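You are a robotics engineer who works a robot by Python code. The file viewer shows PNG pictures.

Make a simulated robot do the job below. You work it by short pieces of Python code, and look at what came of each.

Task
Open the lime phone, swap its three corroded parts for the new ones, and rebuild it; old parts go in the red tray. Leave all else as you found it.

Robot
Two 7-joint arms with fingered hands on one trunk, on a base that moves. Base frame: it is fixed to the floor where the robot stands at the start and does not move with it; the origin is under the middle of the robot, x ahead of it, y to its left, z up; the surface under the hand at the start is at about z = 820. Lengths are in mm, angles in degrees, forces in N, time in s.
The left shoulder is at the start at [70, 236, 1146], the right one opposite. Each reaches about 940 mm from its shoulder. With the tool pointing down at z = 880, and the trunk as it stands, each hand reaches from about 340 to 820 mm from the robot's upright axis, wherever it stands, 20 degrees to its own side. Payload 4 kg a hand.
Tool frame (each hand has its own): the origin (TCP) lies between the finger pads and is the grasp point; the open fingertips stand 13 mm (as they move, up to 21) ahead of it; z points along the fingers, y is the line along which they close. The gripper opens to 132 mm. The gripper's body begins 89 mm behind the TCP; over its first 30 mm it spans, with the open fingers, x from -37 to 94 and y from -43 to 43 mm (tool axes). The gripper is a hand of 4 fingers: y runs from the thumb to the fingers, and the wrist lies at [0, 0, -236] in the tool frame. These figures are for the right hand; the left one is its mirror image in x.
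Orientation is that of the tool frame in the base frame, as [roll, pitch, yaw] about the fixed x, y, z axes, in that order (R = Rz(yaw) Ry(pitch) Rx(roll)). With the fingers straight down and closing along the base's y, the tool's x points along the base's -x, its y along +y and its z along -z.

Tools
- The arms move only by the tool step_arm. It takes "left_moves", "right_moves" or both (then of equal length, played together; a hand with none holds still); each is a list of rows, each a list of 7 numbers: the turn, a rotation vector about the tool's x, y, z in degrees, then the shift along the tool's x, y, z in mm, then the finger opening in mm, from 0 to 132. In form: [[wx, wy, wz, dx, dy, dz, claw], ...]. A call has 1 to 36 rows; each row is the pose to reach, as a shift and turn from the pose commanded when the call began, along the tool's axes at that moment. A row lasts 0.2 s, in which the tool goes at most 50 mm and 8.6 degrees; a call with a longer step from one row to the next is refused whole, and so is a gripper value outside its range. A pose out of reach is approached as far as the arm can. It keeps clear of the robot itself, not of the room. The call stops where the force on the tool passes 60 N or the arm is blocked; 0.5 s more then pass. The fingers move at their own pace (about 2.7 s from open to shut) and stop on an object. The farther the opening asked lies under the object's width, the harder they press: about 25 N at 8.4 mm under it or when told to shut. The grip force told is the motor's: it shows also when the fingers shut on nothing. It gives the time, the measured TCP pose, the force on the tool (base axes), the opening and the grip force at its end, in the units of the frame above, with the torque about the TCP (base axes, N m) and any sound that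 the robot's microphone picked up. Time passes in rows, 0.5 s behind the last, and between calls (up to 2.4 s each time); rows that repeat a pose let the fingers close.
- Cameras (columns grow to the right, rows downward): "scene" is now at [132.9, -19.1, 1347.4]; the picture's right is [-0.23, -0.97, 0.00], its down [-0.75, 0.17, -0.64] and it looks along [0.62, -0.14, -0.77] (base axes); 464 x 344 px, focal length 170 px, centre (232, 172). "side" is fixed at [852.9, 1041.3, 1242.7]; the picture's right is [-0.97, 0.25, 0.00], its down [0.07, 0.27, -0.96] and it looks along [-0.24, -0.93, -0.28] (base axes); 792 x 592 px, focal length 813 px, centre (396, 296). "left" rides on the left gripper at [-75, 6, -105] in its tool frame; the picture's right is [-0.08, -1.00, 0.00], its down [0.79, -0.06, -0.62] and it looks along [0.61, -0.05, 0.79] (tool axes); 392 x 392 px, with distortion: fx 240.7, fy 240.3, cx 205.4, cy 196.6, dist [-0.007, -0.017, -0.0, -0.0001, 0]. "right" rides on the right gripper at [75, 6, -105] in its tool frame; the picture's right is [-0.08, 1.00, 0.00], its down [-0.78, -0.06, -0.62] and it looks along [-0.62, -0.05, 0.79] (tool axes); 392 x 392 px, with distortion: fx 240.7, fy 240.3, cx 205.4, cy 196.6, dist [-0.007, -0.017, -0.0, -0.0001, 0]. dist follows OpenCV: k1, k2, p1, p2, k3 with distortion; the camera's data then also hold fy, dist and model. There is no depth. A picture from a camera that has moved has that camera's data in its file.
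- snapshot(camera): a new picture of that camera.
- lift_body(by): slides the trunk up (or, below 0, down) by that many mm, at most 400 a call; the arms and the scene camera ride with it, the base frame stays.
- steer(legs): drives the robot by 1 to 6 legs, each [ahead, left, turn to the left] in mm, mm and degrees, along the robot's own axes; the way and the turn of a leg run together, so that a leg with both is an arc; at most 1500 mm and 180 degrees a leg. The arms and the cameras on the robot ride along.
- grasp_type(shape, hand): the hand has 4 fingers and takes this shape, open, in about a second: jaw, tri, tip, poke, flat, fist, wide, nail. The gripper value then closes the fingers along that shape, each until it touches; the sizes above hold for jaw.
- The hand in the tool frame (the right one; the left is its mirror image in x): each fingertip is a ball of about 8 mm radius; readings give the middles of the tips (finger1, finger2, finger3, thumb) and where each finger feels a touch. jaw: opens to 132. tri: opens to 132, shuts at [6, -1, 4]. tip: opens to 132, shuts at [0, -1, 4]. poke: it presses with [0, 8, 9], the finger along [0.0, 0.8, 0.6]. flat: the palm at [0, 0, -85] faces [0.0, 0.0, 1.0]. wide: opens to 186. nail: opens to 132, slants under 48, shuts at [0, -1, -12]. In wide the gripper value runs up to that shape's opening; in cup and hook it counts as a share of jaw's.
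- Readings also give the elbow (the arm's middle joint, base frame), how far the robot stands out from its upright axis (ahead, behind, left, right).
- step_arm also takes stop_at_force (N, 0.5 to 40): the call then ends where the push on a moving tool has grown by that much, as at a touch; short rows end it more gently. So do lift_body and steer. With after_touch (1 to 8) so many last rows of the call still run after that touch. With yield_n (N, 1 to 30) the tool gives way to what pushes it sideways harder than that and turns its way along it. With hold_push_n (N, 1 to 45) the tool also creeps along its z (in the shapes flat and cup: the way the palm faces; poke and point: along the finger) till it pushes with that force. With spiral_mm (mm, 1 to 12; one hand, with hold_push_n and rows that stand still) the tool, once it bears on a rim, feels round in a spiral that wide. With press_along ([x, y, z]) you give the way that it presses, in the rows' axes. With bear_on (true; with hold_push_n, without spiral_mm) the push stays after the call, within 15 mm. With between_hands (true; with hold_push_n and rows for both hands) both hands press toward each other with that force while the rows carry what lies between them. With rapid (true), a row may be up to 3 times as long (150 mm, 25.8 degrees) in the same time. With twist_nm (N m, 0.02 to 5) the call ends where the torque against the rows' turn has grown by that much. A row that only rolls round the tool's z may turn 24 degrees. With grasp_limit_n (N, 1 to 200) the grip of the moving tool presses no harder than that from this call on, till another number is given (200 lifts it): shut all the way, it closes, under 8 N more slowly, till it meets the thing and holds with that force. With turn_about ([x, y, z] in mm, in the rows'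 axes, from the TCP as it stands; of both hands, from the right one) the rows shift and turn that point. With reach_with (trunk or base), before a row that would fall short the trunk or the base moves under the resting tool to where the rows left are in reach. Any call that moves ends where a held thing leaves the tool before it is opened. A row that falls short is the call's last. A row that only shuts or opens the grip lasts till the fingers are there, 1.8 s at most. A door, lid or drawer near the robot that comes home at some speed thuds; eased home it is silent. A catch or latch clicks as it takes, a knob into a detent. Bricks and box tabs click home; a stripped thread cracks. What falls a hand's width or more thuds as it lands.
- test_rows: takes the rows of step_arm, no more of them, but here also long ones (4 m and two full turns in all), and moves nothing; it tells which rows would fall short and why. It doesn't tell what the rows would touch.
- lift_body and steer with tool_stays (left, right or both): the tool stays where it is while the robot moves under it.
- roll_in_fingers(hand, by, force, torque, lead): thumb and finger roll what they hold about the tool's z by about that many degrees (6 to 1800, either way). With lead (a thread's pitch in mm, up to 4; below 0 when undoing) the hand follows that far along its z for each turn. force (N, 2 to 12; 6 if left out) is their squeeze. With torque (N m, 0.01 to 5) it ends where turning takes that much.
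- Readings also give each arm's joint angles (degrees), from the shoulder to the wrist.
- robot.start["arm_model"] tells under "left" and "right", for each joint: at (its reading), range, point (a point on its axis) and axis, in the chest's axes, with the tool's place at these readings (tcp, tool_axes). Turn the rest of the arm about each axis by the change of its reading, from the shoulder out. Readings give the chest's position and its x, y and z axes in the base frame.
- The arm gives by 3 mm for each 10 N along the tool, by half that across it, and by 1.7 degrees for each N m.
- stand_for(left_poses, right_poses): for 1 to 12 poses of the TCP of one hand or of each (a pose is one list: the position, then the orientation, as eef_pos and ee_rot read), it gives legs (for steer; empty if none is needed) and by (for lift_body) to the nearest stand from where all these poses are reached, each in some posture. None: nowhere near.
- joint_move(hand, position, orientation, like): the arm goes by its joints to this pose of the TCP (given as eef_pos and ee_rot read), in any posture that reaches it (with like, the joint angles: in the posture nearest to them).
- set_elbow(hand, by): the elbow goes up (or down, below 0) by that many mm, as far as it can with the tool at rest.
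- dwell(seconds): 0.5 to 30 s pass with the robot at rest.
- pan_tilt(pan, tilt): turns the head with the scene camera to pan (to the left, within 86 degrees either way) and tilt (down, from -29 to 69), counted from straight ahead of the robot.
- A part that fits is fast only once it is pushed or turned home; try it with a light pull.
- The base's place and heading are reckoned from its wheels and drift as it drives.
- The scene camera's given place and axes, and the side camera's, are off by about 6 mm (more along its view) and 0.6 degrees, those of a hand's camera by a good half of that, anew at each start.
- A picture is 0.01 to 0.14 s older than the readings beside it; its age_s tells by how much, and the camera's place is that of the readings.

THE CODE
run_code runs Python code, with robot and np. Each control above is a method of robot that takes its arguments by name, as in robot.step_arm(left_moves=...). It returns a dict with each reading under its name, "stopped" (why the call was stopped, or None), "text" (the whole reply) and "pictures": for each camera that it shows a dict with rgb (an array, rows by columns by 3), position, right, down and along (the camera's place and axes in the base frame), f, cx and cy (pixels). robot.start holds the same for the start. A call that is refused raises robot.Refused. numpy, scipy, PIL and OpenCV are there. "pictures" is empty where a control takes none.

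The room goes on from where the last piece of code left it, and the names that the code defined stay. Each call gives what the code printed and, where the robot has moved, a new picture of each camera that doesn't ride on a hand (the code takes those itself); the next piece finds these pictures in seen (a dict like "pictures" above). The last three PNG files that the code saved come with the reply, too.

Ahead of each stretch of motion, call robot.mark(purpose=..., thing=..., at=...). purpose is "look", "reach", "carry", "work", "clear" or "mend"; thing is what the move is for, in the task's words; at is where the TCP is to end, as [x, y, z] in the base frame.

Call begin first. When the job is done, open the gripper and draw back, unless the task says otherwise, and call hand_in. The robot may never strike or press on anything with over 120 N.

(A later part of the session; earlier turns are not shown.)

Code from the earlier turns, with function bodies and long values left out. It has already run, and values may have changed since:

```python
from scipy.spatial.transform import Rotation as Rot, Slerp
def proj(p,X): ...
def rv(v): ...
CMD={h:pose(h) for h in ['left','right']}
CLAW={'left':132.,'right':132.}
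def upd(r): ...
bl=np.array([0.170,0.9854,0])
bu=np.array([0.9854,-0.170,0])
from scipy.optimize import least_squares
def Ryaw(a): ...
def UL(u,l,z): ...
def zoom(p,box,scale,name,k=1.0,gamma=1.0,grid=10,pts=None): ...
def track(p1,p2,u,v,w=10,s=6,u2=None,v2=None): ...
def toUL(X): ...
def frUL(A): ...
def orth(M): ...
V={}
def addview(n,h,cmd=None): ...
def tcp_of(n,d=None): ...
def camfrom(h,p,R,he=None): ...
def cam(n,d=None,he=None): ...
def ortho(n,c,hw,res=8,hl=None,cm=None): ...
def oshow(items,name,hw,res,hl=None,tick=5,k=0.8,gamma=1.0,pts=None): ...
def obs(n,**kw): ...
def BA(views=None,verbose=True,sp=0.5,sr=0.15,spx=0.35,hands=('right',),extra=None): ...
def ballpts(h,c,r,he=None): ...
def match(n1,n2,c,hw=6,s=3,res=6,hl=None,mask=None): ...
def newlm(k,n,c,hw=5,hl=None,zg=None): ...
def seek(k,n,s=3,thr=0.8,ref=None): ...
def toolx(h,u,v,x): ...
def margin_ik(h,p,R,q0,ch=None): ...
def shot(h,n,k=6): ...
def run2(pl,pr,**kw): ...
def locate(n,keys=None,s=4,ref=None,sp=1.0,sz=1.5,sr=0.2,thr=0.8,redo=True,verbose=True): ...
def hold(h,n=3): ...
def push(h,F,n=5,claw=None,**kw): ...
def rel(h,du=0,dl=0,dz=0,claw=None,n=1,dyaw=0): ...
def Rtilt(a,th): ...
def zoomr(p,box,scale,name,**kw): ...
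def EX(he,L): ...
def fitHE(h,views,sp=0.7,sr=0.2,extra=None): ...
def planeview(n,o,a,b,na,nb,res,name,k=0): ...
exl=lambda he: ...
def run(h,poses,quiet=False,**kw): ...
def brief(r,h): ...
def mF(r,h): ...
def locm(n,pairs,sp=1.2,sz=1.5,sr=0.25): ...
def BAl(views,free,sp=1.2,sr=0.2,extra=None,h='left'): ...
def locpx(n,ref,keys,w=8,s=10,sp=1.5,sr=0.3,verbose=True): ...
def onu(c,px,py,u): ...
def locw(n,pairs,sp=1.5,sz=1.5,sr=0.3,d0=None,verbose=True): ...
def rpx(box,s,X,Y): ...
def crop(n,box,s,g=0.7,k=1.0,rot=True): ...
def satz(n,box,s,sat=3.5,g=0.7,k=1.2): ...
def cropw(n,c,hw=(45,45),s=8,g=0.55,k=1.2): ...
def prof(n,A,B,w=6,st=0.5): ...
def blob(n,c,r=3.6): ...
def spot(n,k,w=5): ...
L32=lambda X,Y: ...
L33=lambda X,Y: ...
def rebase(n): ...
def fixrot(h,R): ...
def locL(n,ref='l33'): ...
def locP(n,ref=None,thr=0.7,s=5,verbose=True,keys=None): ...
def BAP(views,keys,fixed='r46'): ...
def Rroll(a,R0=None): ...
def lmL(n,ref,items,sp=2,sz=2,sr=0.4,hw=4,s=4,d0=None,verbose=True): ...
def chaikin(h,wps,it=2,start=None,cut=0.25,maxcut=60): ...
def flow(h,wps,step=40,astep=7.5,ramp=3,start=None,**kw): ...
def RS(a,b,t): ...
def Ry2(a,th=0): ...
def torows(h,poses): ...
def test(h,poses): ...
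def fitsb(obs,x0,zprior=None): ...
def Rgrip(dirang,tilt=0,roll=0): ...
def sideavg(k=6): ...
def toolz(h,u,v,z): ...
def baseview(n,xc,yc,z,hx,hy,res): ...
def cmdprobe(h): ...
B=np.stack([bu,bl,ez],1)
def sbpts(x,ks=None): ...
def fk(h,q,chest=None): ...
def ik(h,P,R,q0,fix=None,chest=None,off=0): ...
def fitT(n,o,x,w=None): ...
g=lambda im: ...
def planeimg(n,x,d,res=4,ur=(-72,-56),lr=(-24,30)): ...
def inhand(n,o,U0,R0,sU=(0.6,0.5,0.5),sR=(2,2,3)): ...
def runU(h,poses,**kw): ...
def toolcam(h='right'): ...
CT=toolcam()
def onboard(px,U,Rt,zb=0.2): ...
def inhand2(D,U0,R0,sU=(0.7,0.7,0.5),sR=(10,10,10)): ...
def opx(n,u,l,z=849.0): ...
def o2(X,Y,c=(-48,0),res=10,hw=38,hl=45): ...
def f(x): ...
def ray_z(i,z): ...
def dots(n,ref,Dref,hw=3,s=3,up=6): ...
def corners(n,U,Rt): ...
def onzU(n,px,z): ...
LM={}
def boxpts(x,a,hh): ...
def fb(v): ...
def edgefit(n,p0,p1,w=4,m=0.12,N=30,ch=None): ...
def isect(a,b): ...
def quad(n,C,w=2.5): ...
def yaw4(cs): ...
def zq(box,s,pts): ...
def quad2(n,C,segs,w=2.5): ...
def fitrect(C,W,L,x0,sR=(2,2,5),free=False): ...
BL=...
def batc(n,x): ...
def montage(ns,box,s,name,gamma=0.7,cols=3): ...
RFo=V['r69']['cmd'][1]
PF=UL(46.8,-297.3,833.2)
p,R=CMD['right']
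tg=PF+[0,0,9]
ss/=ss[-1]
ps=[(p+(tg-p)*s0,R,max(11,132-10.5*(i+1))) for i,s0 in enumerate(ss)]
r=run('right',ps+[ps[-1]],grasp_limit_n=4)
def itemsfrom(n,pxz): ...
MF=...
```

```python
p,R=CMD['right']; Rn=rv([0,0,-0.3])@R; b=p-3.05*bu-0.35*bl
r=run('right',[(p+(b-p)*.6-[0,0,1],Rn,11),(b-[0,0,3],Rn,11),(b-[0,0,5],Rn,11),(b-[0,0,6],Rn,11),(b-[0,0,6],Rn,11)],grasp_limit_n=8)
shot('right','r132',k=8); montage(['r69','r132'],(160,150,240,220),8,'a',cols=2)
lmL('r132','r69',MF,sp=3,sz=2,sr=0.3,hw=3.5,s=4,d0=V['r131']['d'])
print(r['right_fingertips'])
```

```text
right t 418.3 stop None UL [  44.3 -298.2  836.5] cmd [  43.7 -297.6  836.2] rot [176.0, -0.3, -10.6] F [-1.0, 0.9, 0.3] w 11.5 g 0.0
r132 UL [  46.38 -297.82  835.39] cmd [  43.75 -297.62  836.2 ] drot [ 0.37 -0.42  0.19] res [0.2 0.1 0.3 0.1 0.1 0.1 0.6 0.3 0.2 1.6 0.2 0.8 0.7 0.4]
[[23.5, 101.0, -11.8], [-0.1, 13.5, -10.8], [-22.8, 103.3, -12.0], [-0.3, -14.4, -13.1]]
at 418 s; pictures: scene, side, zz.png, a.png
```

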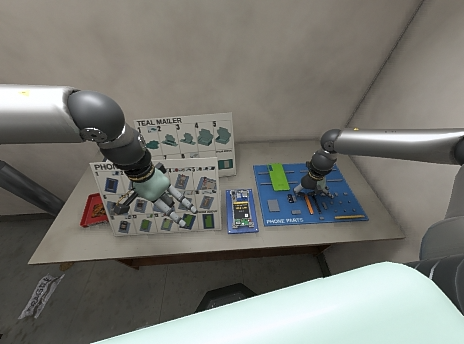

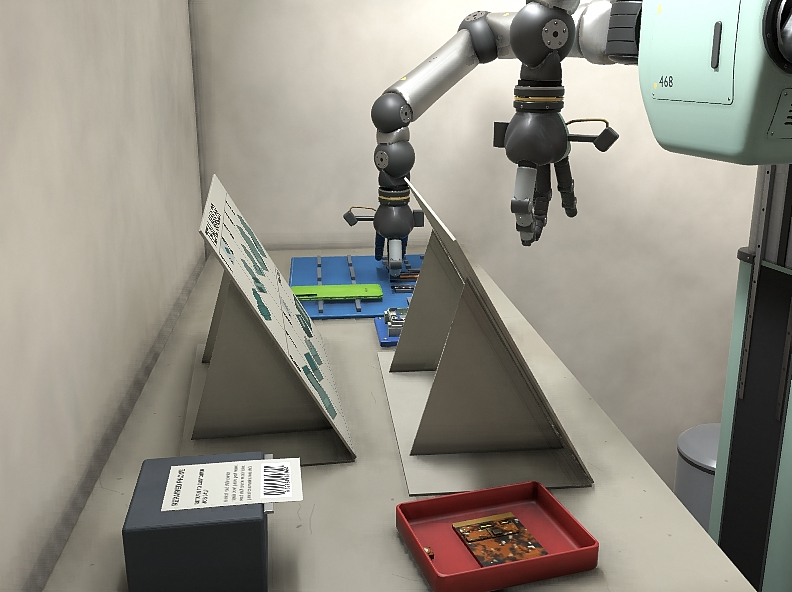

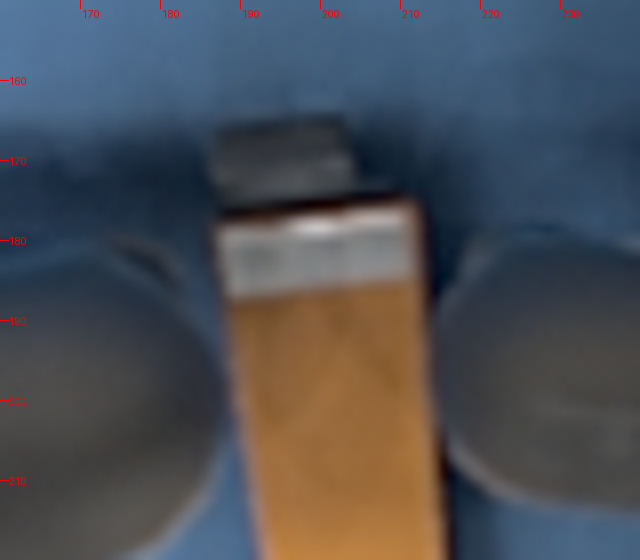

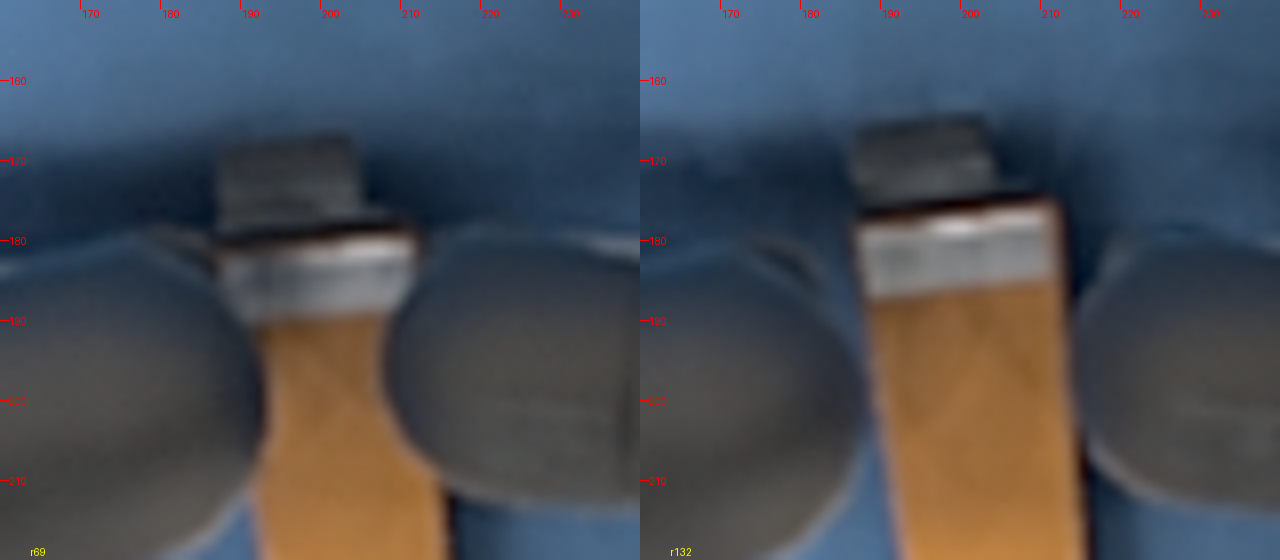

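```python
p,R=CMD['right']; b=p+0.45*bu+0.2*bl
r=run('right',[(b-[0,0,1.5],R,11),(b-[0,0,2.8],R,11),(b-[0,0,2.8],R,11),(b-[0,0,2.8],R,0),(b-[0,0,2.8],R,0),(b-[0,0,2.8],R,0)],grasp_limit_n=4.5)
shot('right','r133',k=8); montage(['r69','r133'],(160,150,250,300),6,'a',cols=2)
lmL('r133','r69',MF,sp=3,sz=2,sr=0.3,hw=3.5,s=4,d0=V['r132']['d'])
print(r['right_fingertips'])
```

```text
right t 420.5 stop None UL [  44.7 -297.4  834.3] cmd [  44.2 -297.4  833.4] rot [176.0, -0.3, -10.6] F [-0.5, 0.8, -0.1] w 6.2 g 4.7
    left_mean force: [-0.21, -0.17, 0.06] | right_mean force: [0.01, -0.05, 0.01] | right_touch: [-, [1.2, 4.7, -4.0], -, [0.6, -7.3, -3.8]]
r133 UL [  46.62 -296.72  832.62] cmd [  44.2  -297.42  833.4 ] drot [ 0.26 -0.29  0.25] res [0.  0.1 0.2 0.2 0.1 0.5 0.1 0.2 0.2 0.1 0.3 0.2 0.6]
[[23.4, 88.6, -1.8], [-0.5, 9.9, -11.3], [-23.0, 88.3, -1.3], [0.0, -12.8, -12.1]]
at 420 s; pictures: scene, side, zz.png, a.png
```

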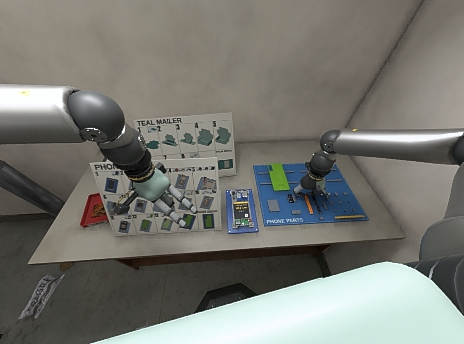

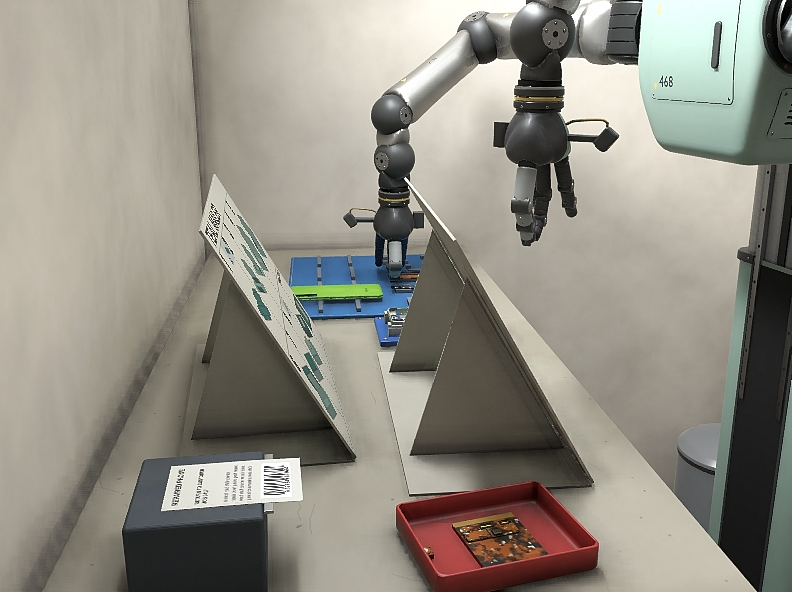

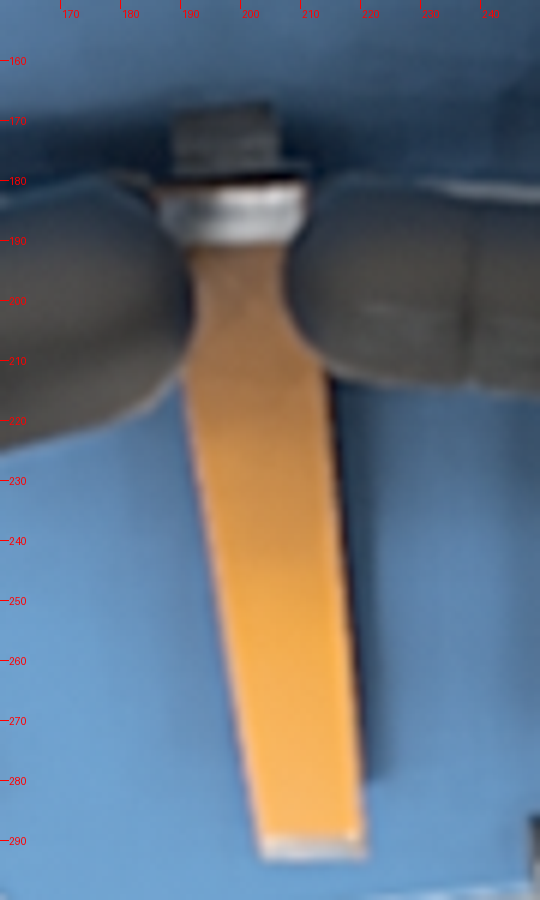

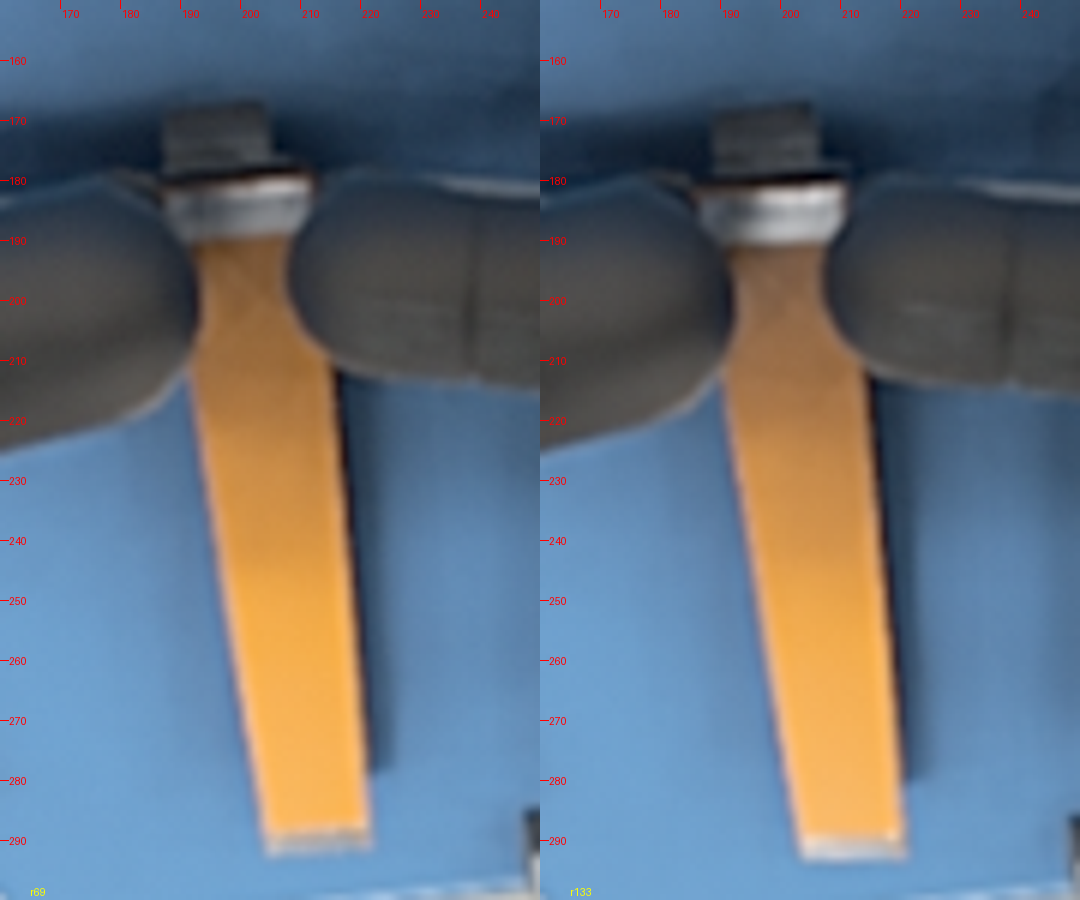

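```python
p,R=CMD['right']; PFS=UL(25.6,3.3,848.6)
robot.mark(purpose='carry',thing='orange flex cable',at=[float(x) for x in PFS])
Rn=rv([0,0,0.9])@rv(1.5*bu)@R
print(B.T@np.degrees(Rot.from_matrix(Rn@tcp_of('r65')[1].T).as_rotvec()))
ps=[(p+[0,0,1.5],R,0),(p+[0,0,5],R,0)]
ps+=flow('right',[(p+[0,0,48],R,0),(PFS+[0,0,30],Rn,0),(PFS+[0,0,9.5],Rn,0)],step=30,ramp=3,start=(ps[-1][0],R))
r=run('right',ps)
shot('right','r134',k=10); montage(['r65','r134'],(160,150,250,300),6,'a',cols=2)
print(r['right_fingertips'])
FL_=[LM[k] for k in ('sh1','sh2','mb1','gold','chip','mb4','mb3','ear','fc')]+[(33,-24,849.9),(44,-5,849.9),(-64.0,-29.8,851.8),(-73,17,853.4),(89.26,53.75,831.83),(90.1,-51.39,831.83)]
lmL('r134','r66',FL_,sp=2,sz=2,sr=0.4,hw=3.5,d0=np.zeros(6)); print(B.T@V['r134']['d'][3:])
```

```text
[ 1.45 -0.09 -0.21]
right t 425.1 stop None UL [ 26.1   3.7 857.7] cmd [ 25.6   3.3 858.1] rot [177.1, -0.3, -9.7] F [-0.4, 0.1, -0.4] w 5.4 g 4.5
    right_touch: [-, [2.2, 5.9, -4.1], -, [2.2, -7.8, -2.5]]
[[23.8, 84.4, 0.7], [-0.4, 10.7, -10.6], [-23.1, 84.2, 0.1], [0.0, -12.8, -12.1]]
r134 UL [ 27.28   3.03 856.06] cmd [ 25.6   3.3 858.1] drot [ 0.47 -0.23  0.11] res [0.1 0.1 0.4 0.5 0.6 0.4 0.1 0.4 0.2 0.4 0.4 0.8 0.3 0.8]
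[ 0.51 -0.15  0.11]
at 425 s; pictures: scene, side, zz.png, a.png
```

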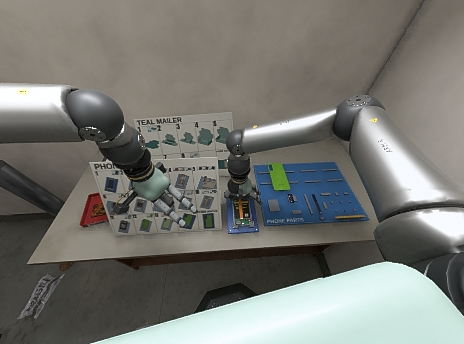

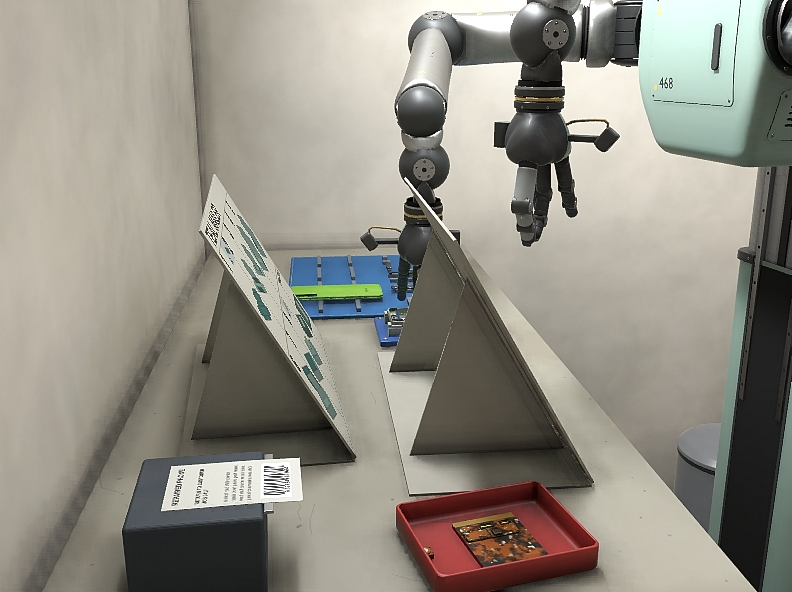

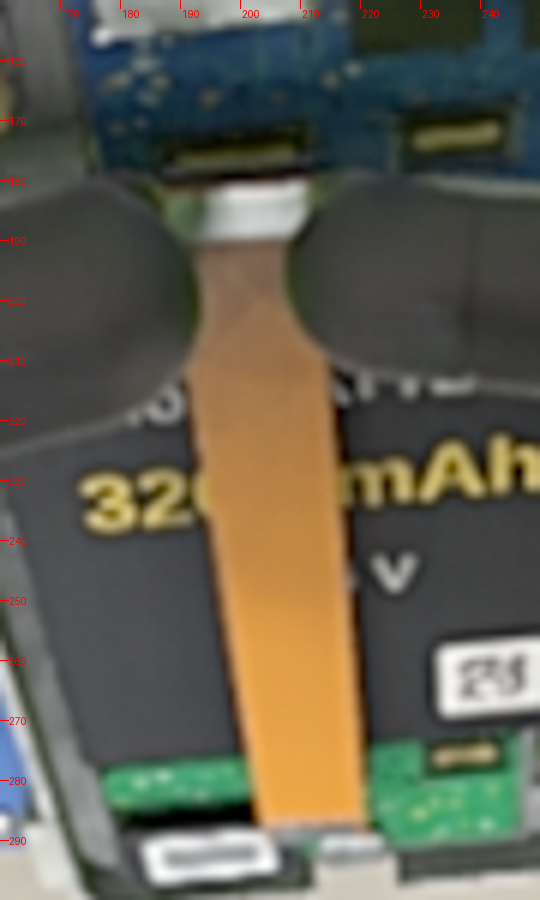

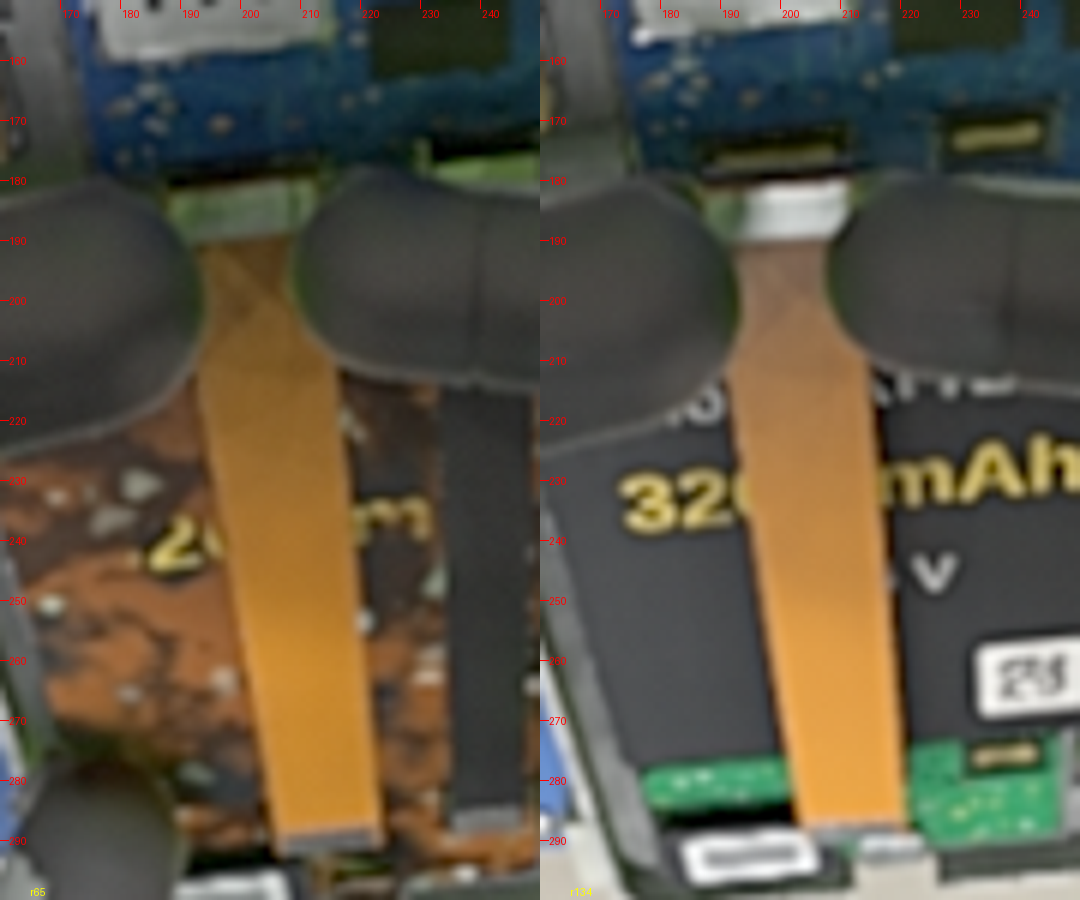

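```python
def ribbon(n,y0,y1,xa,xb,ch=(1,0,-1),w=3):
    """left and right edge lines of a ribbon between rows y0,y1 (initial x pairs xa at y0, xb at y1)"""
    return [edgefit(n,(xa[i],y0),(xb[i],y1),w,m=0.02,ch=ch) for i in (0,1)]
def xat(e,y): return e[0][0]+(e[1][0]-e[0][0])*(y-e[0][1])/(e[1][1]-e[0][1])
def rayT(px):
    s=least_squares(lambda x:proj(CT,np.r_[x,0])[0]-px,[0,0]).x; c=CT['position']; d=np.r_[s,0]-c; return c,d/np.linalg.norm(d)
def flexref(n,E,yA,yB,z):
    A=np.array([(xat(E[0],yA)+xat(E[1],yA))/2,yA]); Bp=np.array([(xat(E[0],yB)+xat(E[1],yB))/2,yB])
    return A,Bp,UL(*onzU(n,A,z),z),UL(*onzU(n,Bp,z),z)
def flexnow(n,E,yA,yB,zt,L):
    A=np.array([(xat(E[0],yA)+xat(E[1],yA))/2,yA]); Bp=np.array([(xat(E[0],yB)+xat(E[1],yB))/2,yB])
    c,d=rayT(A); At=c+d*(zt-c[2])/d[2]; c,d=rayT(Bp)
    t=least_squares(lambda t:np.linalg.norm(c+d*t[0]-At)-L,[190.]).x[0]; Bt=c+d*t
    p,R=tcp_of(n); print('px',A.round(2),Bp.round(2),'tool',At.round(2),Bt.round(2),'UL',toUL(p+R@At).round(2),toUL(p+R@Bt).round(2)); return At,Bt
E65=ribbon('r65',222,284,(195,217.5),(205,223.3)); A65,B65,SA,SBp=flexref('r65',E65,189.4,288.6,852.9); print(A65,B65,toUL(SA),toUL(SBp)); LO=np.linalg.norm(SA-SBp)
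p,R=tcp_of('r65'); print('A in tool',R.T@(SA-p),LO)
E134=ribbon('r134',222,284,(193.3,215.8),(202.5,220.7)); At,Bt=flexnow('r134',E134,189.9,287.7,-4.6,LO)
```

```text
[201.42 189.4 ] [214.72 288.6 ] [ 24.88   4.33 852.9 ] [-63.45   2.69 852.9 ]
A in tool [-0.69 -0.09 -4.17] 88.34836842326992
px [200.2 189.9] [212.28 287.7 ] tool [-0.63 -0.67 -4.6 ] [-88.97  -0.65  -3.22] UL [ 26.63   3.87 860.63] [-61.7    3.49 858.99]
at 425 s; pictures: none, as the robot has not moved
```

```python
p,R=CMD['right']; Rn=rv([0,0,0.8])@R; b=p-1.7*bu+0.45*bl
r=run('right',[(p+(b-p)*.6-[0,0,0.7],RS(R,Rn,.6),0),(b-[0,0,2.4],Rn,0),(b-[0,0,4.2],Rn,0),(b-[0,0,5.2],Rn,0),(b-[0,0,5.2],Rn,0)])
shot('right','r135',k=10); montage(['r65','r135'],(160,150,250,300),6,'a',cols=2)
lmL('r135','r134',FL_,sp=2,sz=2,sr=0.4,hw=3.5); print(B.T@V['r135']['d'][3:])
E135=ribbon('r135',222,284,(193.3,215.8),(202.5,220.7)); 
def yedge(n,x,y0,ch=(1,0,-1),w=2.5):
    e=edgefit(n,(x-4,y0),(x+4,y0),w,m=0.0,N=8,ch=ch); return (e[0][1]+e[1][1])/2
for n in ('r65','r134','r135'): print(n,yedge(n,200.5,189.7),yedge(n,213,288))
At,Bt=flexnow('r135',E135,189.9,yedge('r135',213,288)-yedge('r134',213,288)+287.7,-4.6,LO); print(toUL(SA),toUL(SBp))
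```

```text
right t 426.1 stop None UL [ 24.3   3.4 852. ] cmd [ 23.9   3.7 852.9] rot [177.1, -0.1, -8.8] F [0.1, -0.4, -0.5] w 5.4 g 3.8
    right_touch: [-, [2.7, 5.1, -3.8], -, [1.8, -6.2, -2.8]]
r135 UL [ 24.78   3.3  851.49] cmd [ 23.9    3.75 852.9 ] drot [0.43 0.01 0.16] res [0.3 0.3 0.1 0.4 0.2 0.2 0.2 0.9 0.  0.1 0.3 0.2 0.5 0.9 0.7]
[0.42 0.08 0.16]
r65 189.89718747614916 288.4
r134 189.98757896383432 286.9624210362771
r135 189.98677309827684 287.0250468183154
px [200.19 189.9 ] [212.13 287.76] tool [-0.63 -0.68 -4.6 ] [-88.97  -0.75  -3.27] UL [ 24.14   4.15 856.06] [-64.18   2.56 854.82]
[ 24.88   4.33 852.9 ] [-63.45   2.69 852.9 ]
at 426 s; pictures: scene, side, zz.png, a.png
```

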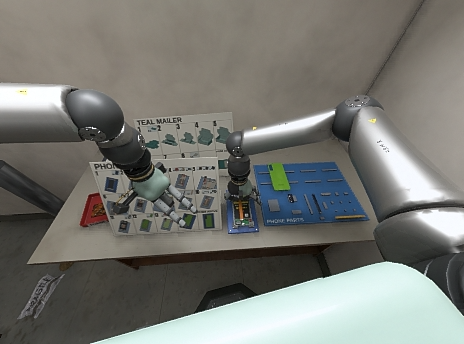

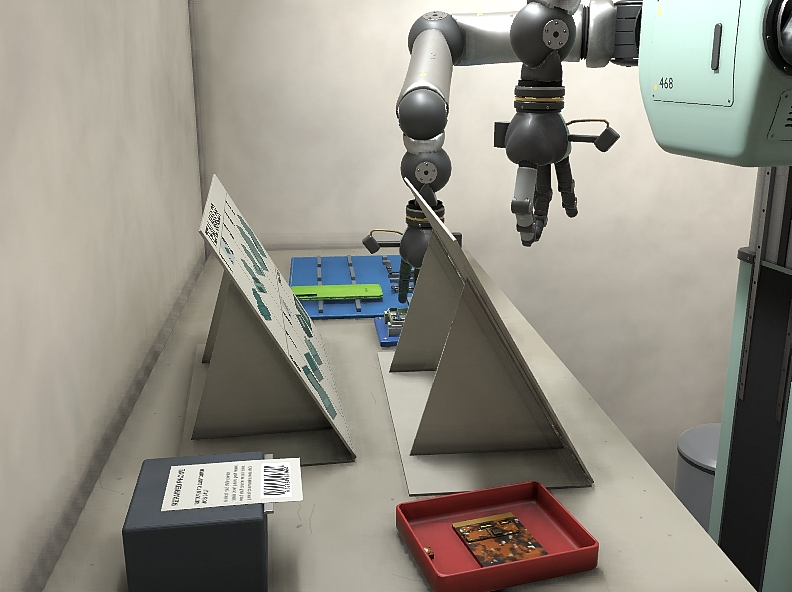

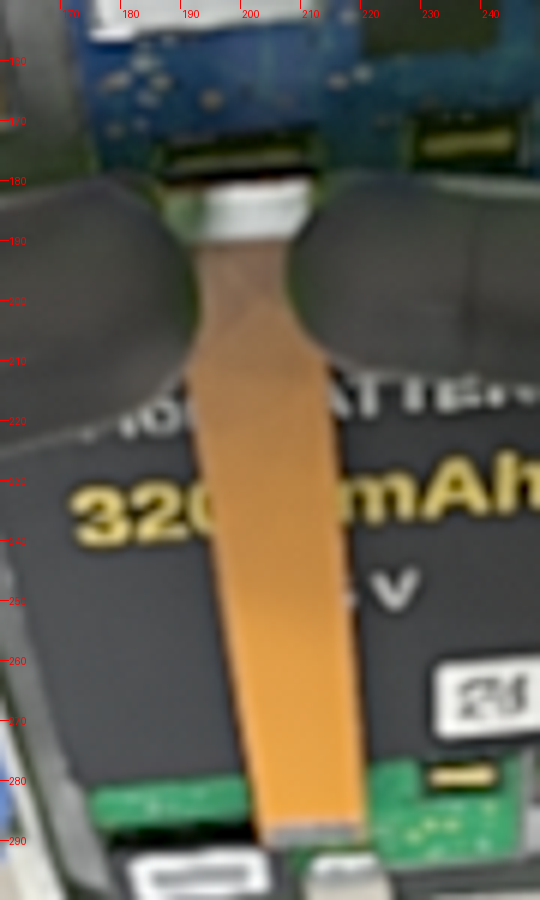

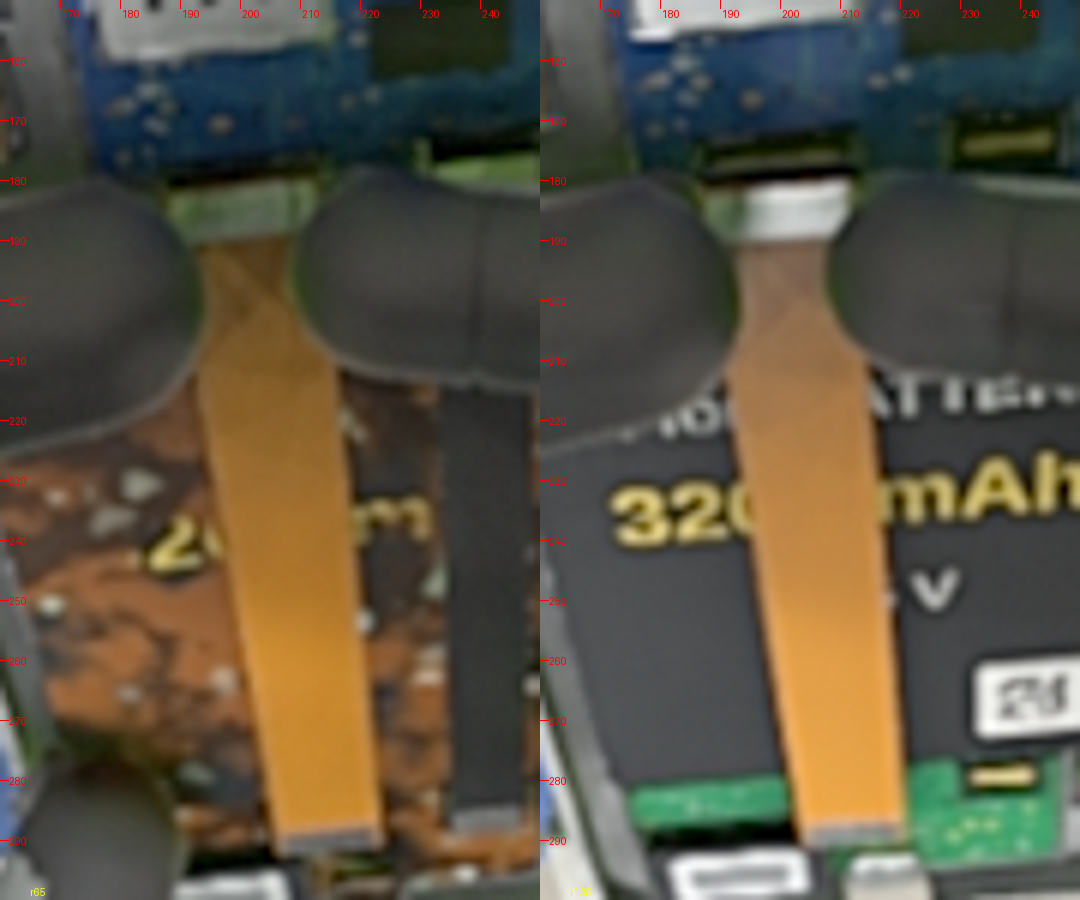

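```python
p,R=CMD['right']; b=p+0.7*bu+0.2*bl
robot.mark(purpose='work',thing='orange flex cable',at=[float(x) for x in PFS])
r=run('right',[(b-[0,0,z],R,0) for z in (0.5,1.3,2.1,2.8,3.4,4.0,4.3,4.3,4.3)])
shot('right','r136',k=10); montage(['r65','r136'],(160,150,250,300),6,'a',cols=2)
lmL('r136','r135',FL_,sp=2,sz=2,sr=0.4,hw=3.5); print(r['right_fingertips'],r['right_moment'])
E136=ribbon('r136',222,284,(193.3,215.8),(202.5,220.7)); At,Bt=flexnow('r136',E136,yedge('r136',200.5,189.7),yedge('r136',213,288),-4.6,LO)
```

```text
right t 428.0 stop None UL [ 23.9   3.9 850.3] cmd [ 24.6   3.9 848.6] rot [177.3, -0.2, -8.8] F [0.2, -0.2, 2.3] w 5.3 g 4.9
    left_mean force: [0.38, -0.32, 0.07] | right_mean force: [0.19, -0.45, 2.2] | right_touch: [-, [2.3, 5.6, -3.7], -, [2.2, -6.2, -2.8]]
r136 UL [ 25.38   3.79 848.39] cmd [ 24.6    3.95 848.6 ] drot [ 0.49 -0.09  0.11] res [0.2 0.2 4.3 0.2 0.4 0.1 0.2 0.2 0.2 0.1 0.2 0.2 0.3 0.1 0.2]
[[23.8, 84.4, 0.7], [0.0, 10.9, -10.1], [-23.1, 84.2, 0.1], [0.0, -12.8, -12.1]] [0.05, 0.02, 0.02]
px [200.51 189.93] [212.29 289.73] tool [-0.66 -0.52 -4.6 ] [-89.    -0.67  -4.78] UL [ 24.71   4.47 852.96] [-63.62   3.08 853.1 ]
at 428 s; pictures: scene, side, zz.png, a.png
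```

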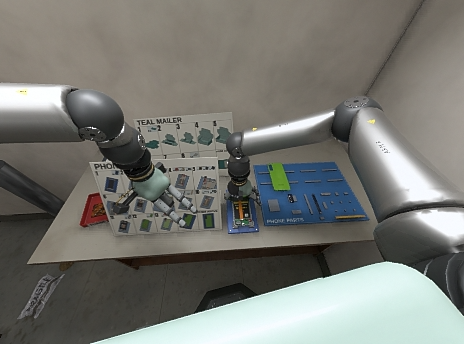

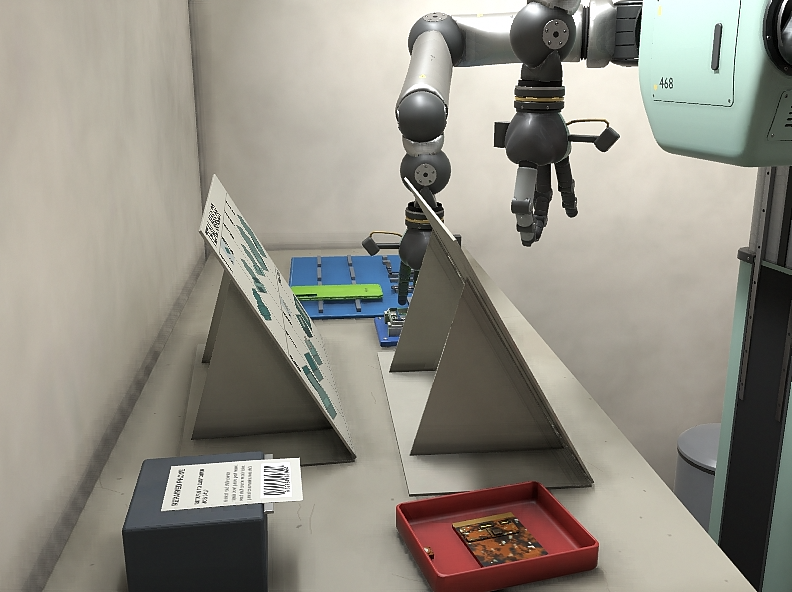

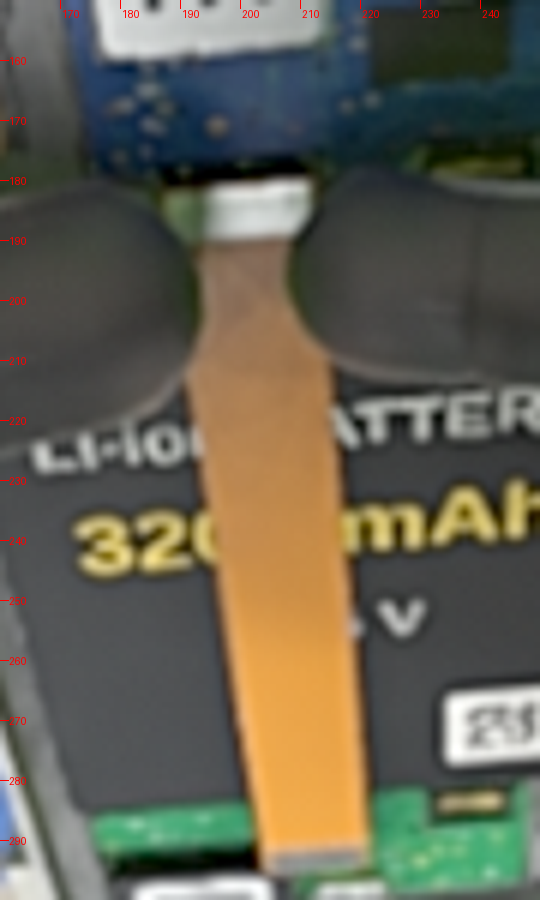

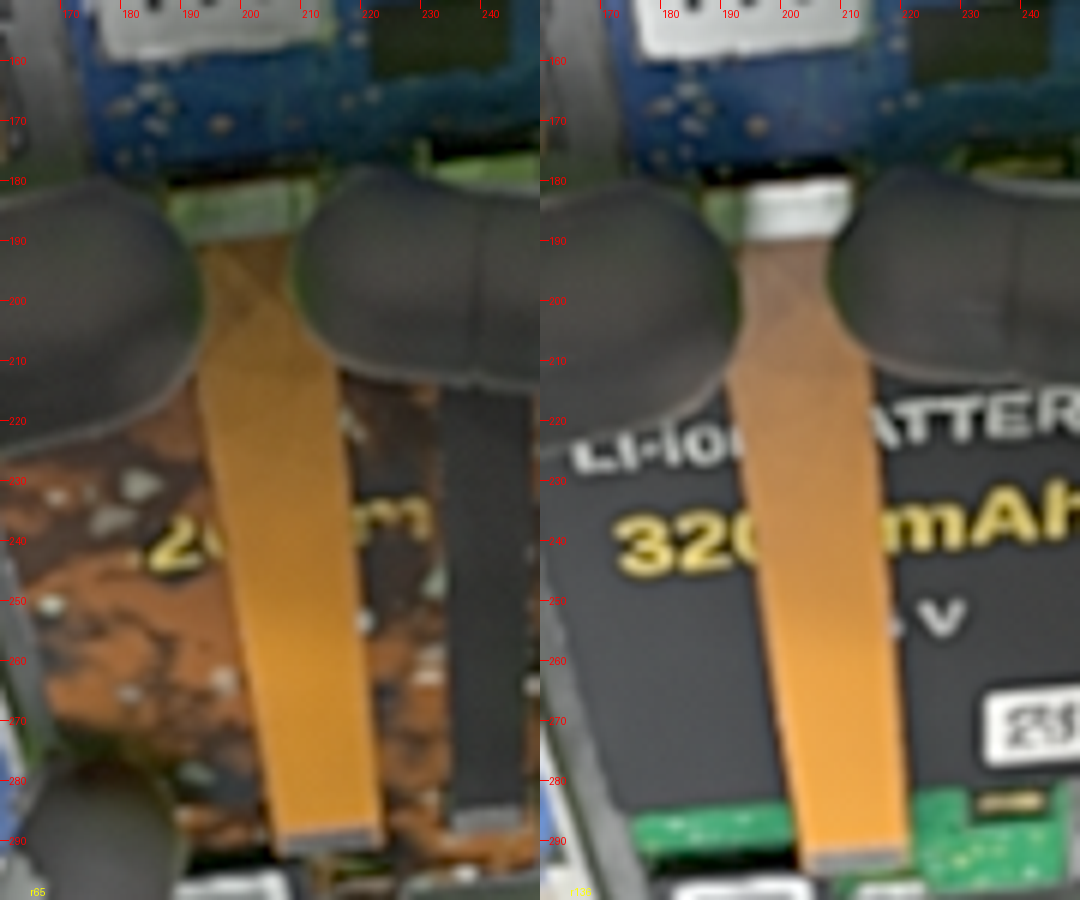

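```python
At,Bt=flexnow('r136',E136,yedge('r136',200.5,189.7),yedge('r136',213,291),-4.6,LO)
p,R=CMD['right']; OFFR=p-tcp_of('r136')[0]; OFFR[2]=0
RPf=rv(1.0*bu)@Ryaw(180.6)
rows=[(p+[0,0,1.2],R,0),(p+[0,0,2.0],R,0),(p+[0,0,2.0],R,10),(p+[0,0,4],R,10),(p+[0,0,8],R,10)]
P1=UL(-18.5,3.6+10.5,0)+OFFR; CLAW['right']=10
rows+=flow('right',[(p+[0,0,12],R,10),(P1+[0,0,860.5],RPf,5),(P1+[0,0,855.5],RPf,5)],step=12,ramp=2,start=(rows[-1][0],R))
r=run('right',rows,grasp_limit_n=20)
shot('right','r137',k=10); zoom('r137',(130,60,290,260),5,'a',gamma=0.7)
BL2=BL[:8]+[(-64.0,-29.8,851.8),(-73,17,853.4),(-95.57,-53.15,831.82),(-96.29,52.08,831.83)]
lmL('r137','r130',BL2,sp=2,sz=2,sr=0.4,hw=3.5,d0=np.zeros(6)); print(r['right_fingertips'])
oshow([('r137',(-18,2,854.1))],'b',56,9,hl=22,gamma=0.7)
```

```text
px [200.51 189.93] [212.48 291.37] tool [-0.66 -0.52 -4.6 ] [-88.99  -0.55  -6.07] UL [ 24.71   4.47 852.96] [-63.61   3.01 854.39]
right t 431.4 stop None UL [-20.6  14.7 854.4] cmd [-19.3  14.3 855.5] rot [-179.3, -0.4, -8.9] F [0.3, 0.3, 0.5] w 4.5 g 0.0
r137 UL [-19.    14.89 854.07] cmd [-19.28  14.26 855.5 ] drot [-0.51 -0.07  0.48] res [0.2 0.3 0.3 0.2 0.2 0.2 0.3 0.1 3.2 0.8]
[[23.3, 102.5, -12.2], [-0.7, 10.3, -11.2], [-23.1, 100.4, -10.6], [-0.4, -12.1, -13.3]]
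at 431 s; pictures: scene, side, a.png, b.png
```

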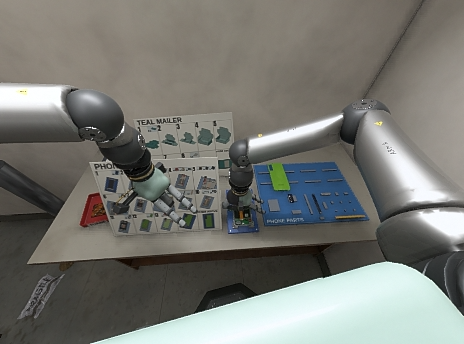

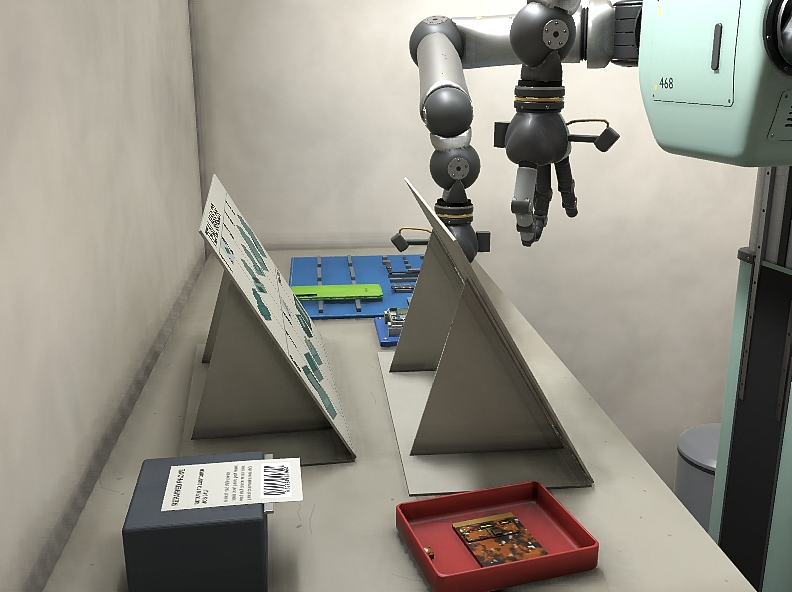

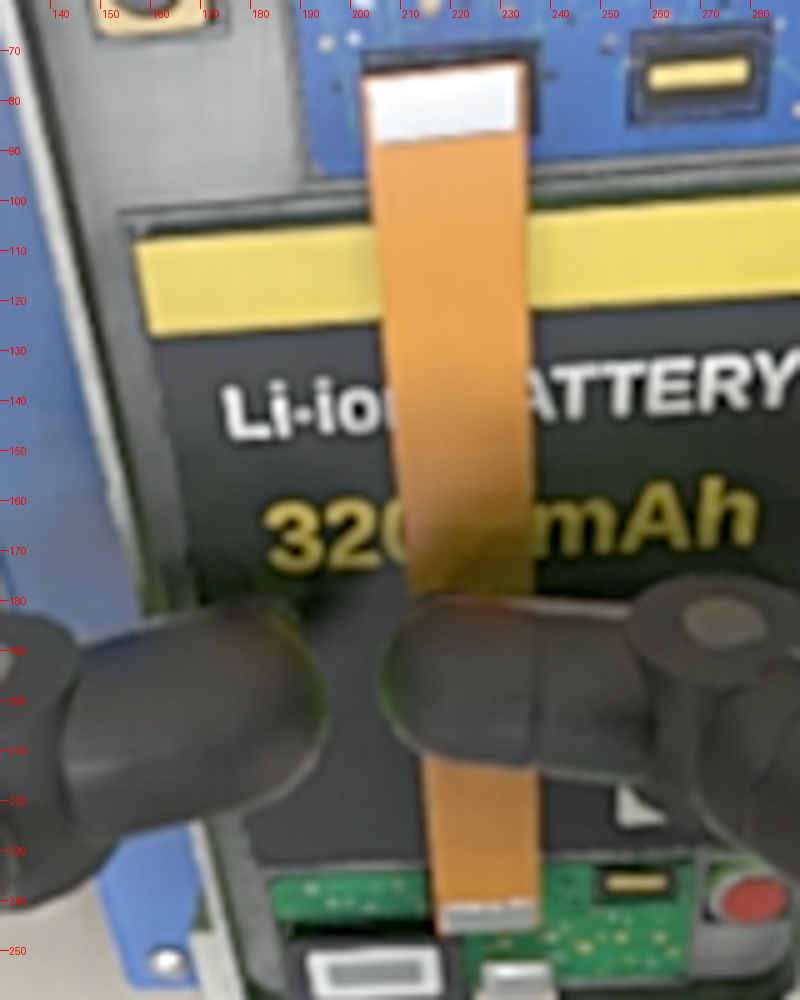

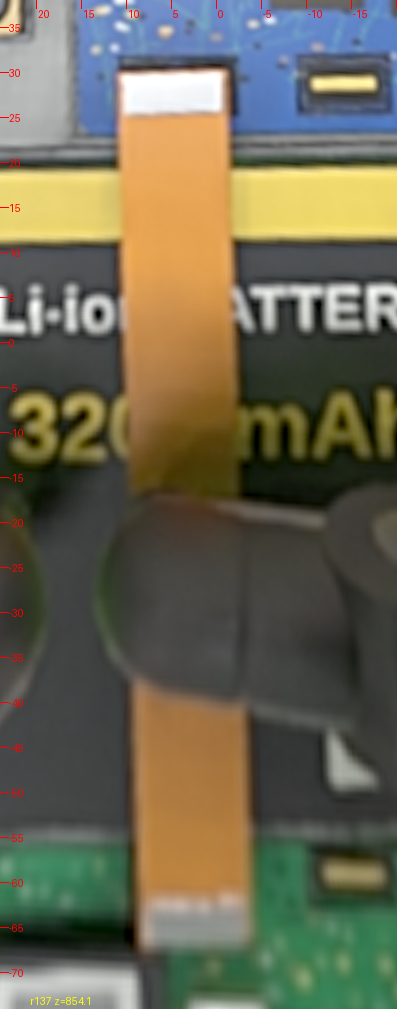

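```python
p,R=CMD['right']; b=p-0.8*bl; b[2]=0
r=run('right',[(b+[0,0,z],R,5) for z in (854.2,853,852.2,851.5,850.9,850.3,849.8,849.8,849.8)])
shot('right','r138',k=10); zoom('r138',(130,60,290,260),5,'a',gamma=0.7)
lmL('r138','r137',BL2,sp=2,sz=2,sr=0.4,hw=3.5); print(r['right_fingertips'])
oshow([('r138',(-18,2,852.9)),('r55',(-18,2,852.9))],'b',56,9,hl=22,gamma=0.7)
```

```text
right t 433.7 stop None UL [-19.2  12.9 850.7] cmd [-19.3  13.5 849.8] rot [-179.3, -0.5, -8.9] F [-1.1, -0.3, 4.0] w 5.8 g 0.1
    left_mean force: [0.03, 0.18, 0.19] | right_mean force: [-0.45, -0.44, 3.67] | right_touch: [-, [0.4, 10.7, -4.5], -, -] | heard: snap
r138 UL [-18.07  13.05 849.92] cmd [-19.28  13.46 849.8 ] drot [-0.59  0.07  0.36] res [0.  0.2 0.2 0.1 0.2 0.2 0.6 0.3 0.5 3.  0.8 0.4]
[[23.3, 102.5, -12.2], [0.3, 9.5, -12.3], [-23.1, 100.4, -10.6], [-0.4, -12.1, -13.3]]
at 434 s; pictures: scene, side, a.png, b.png
```

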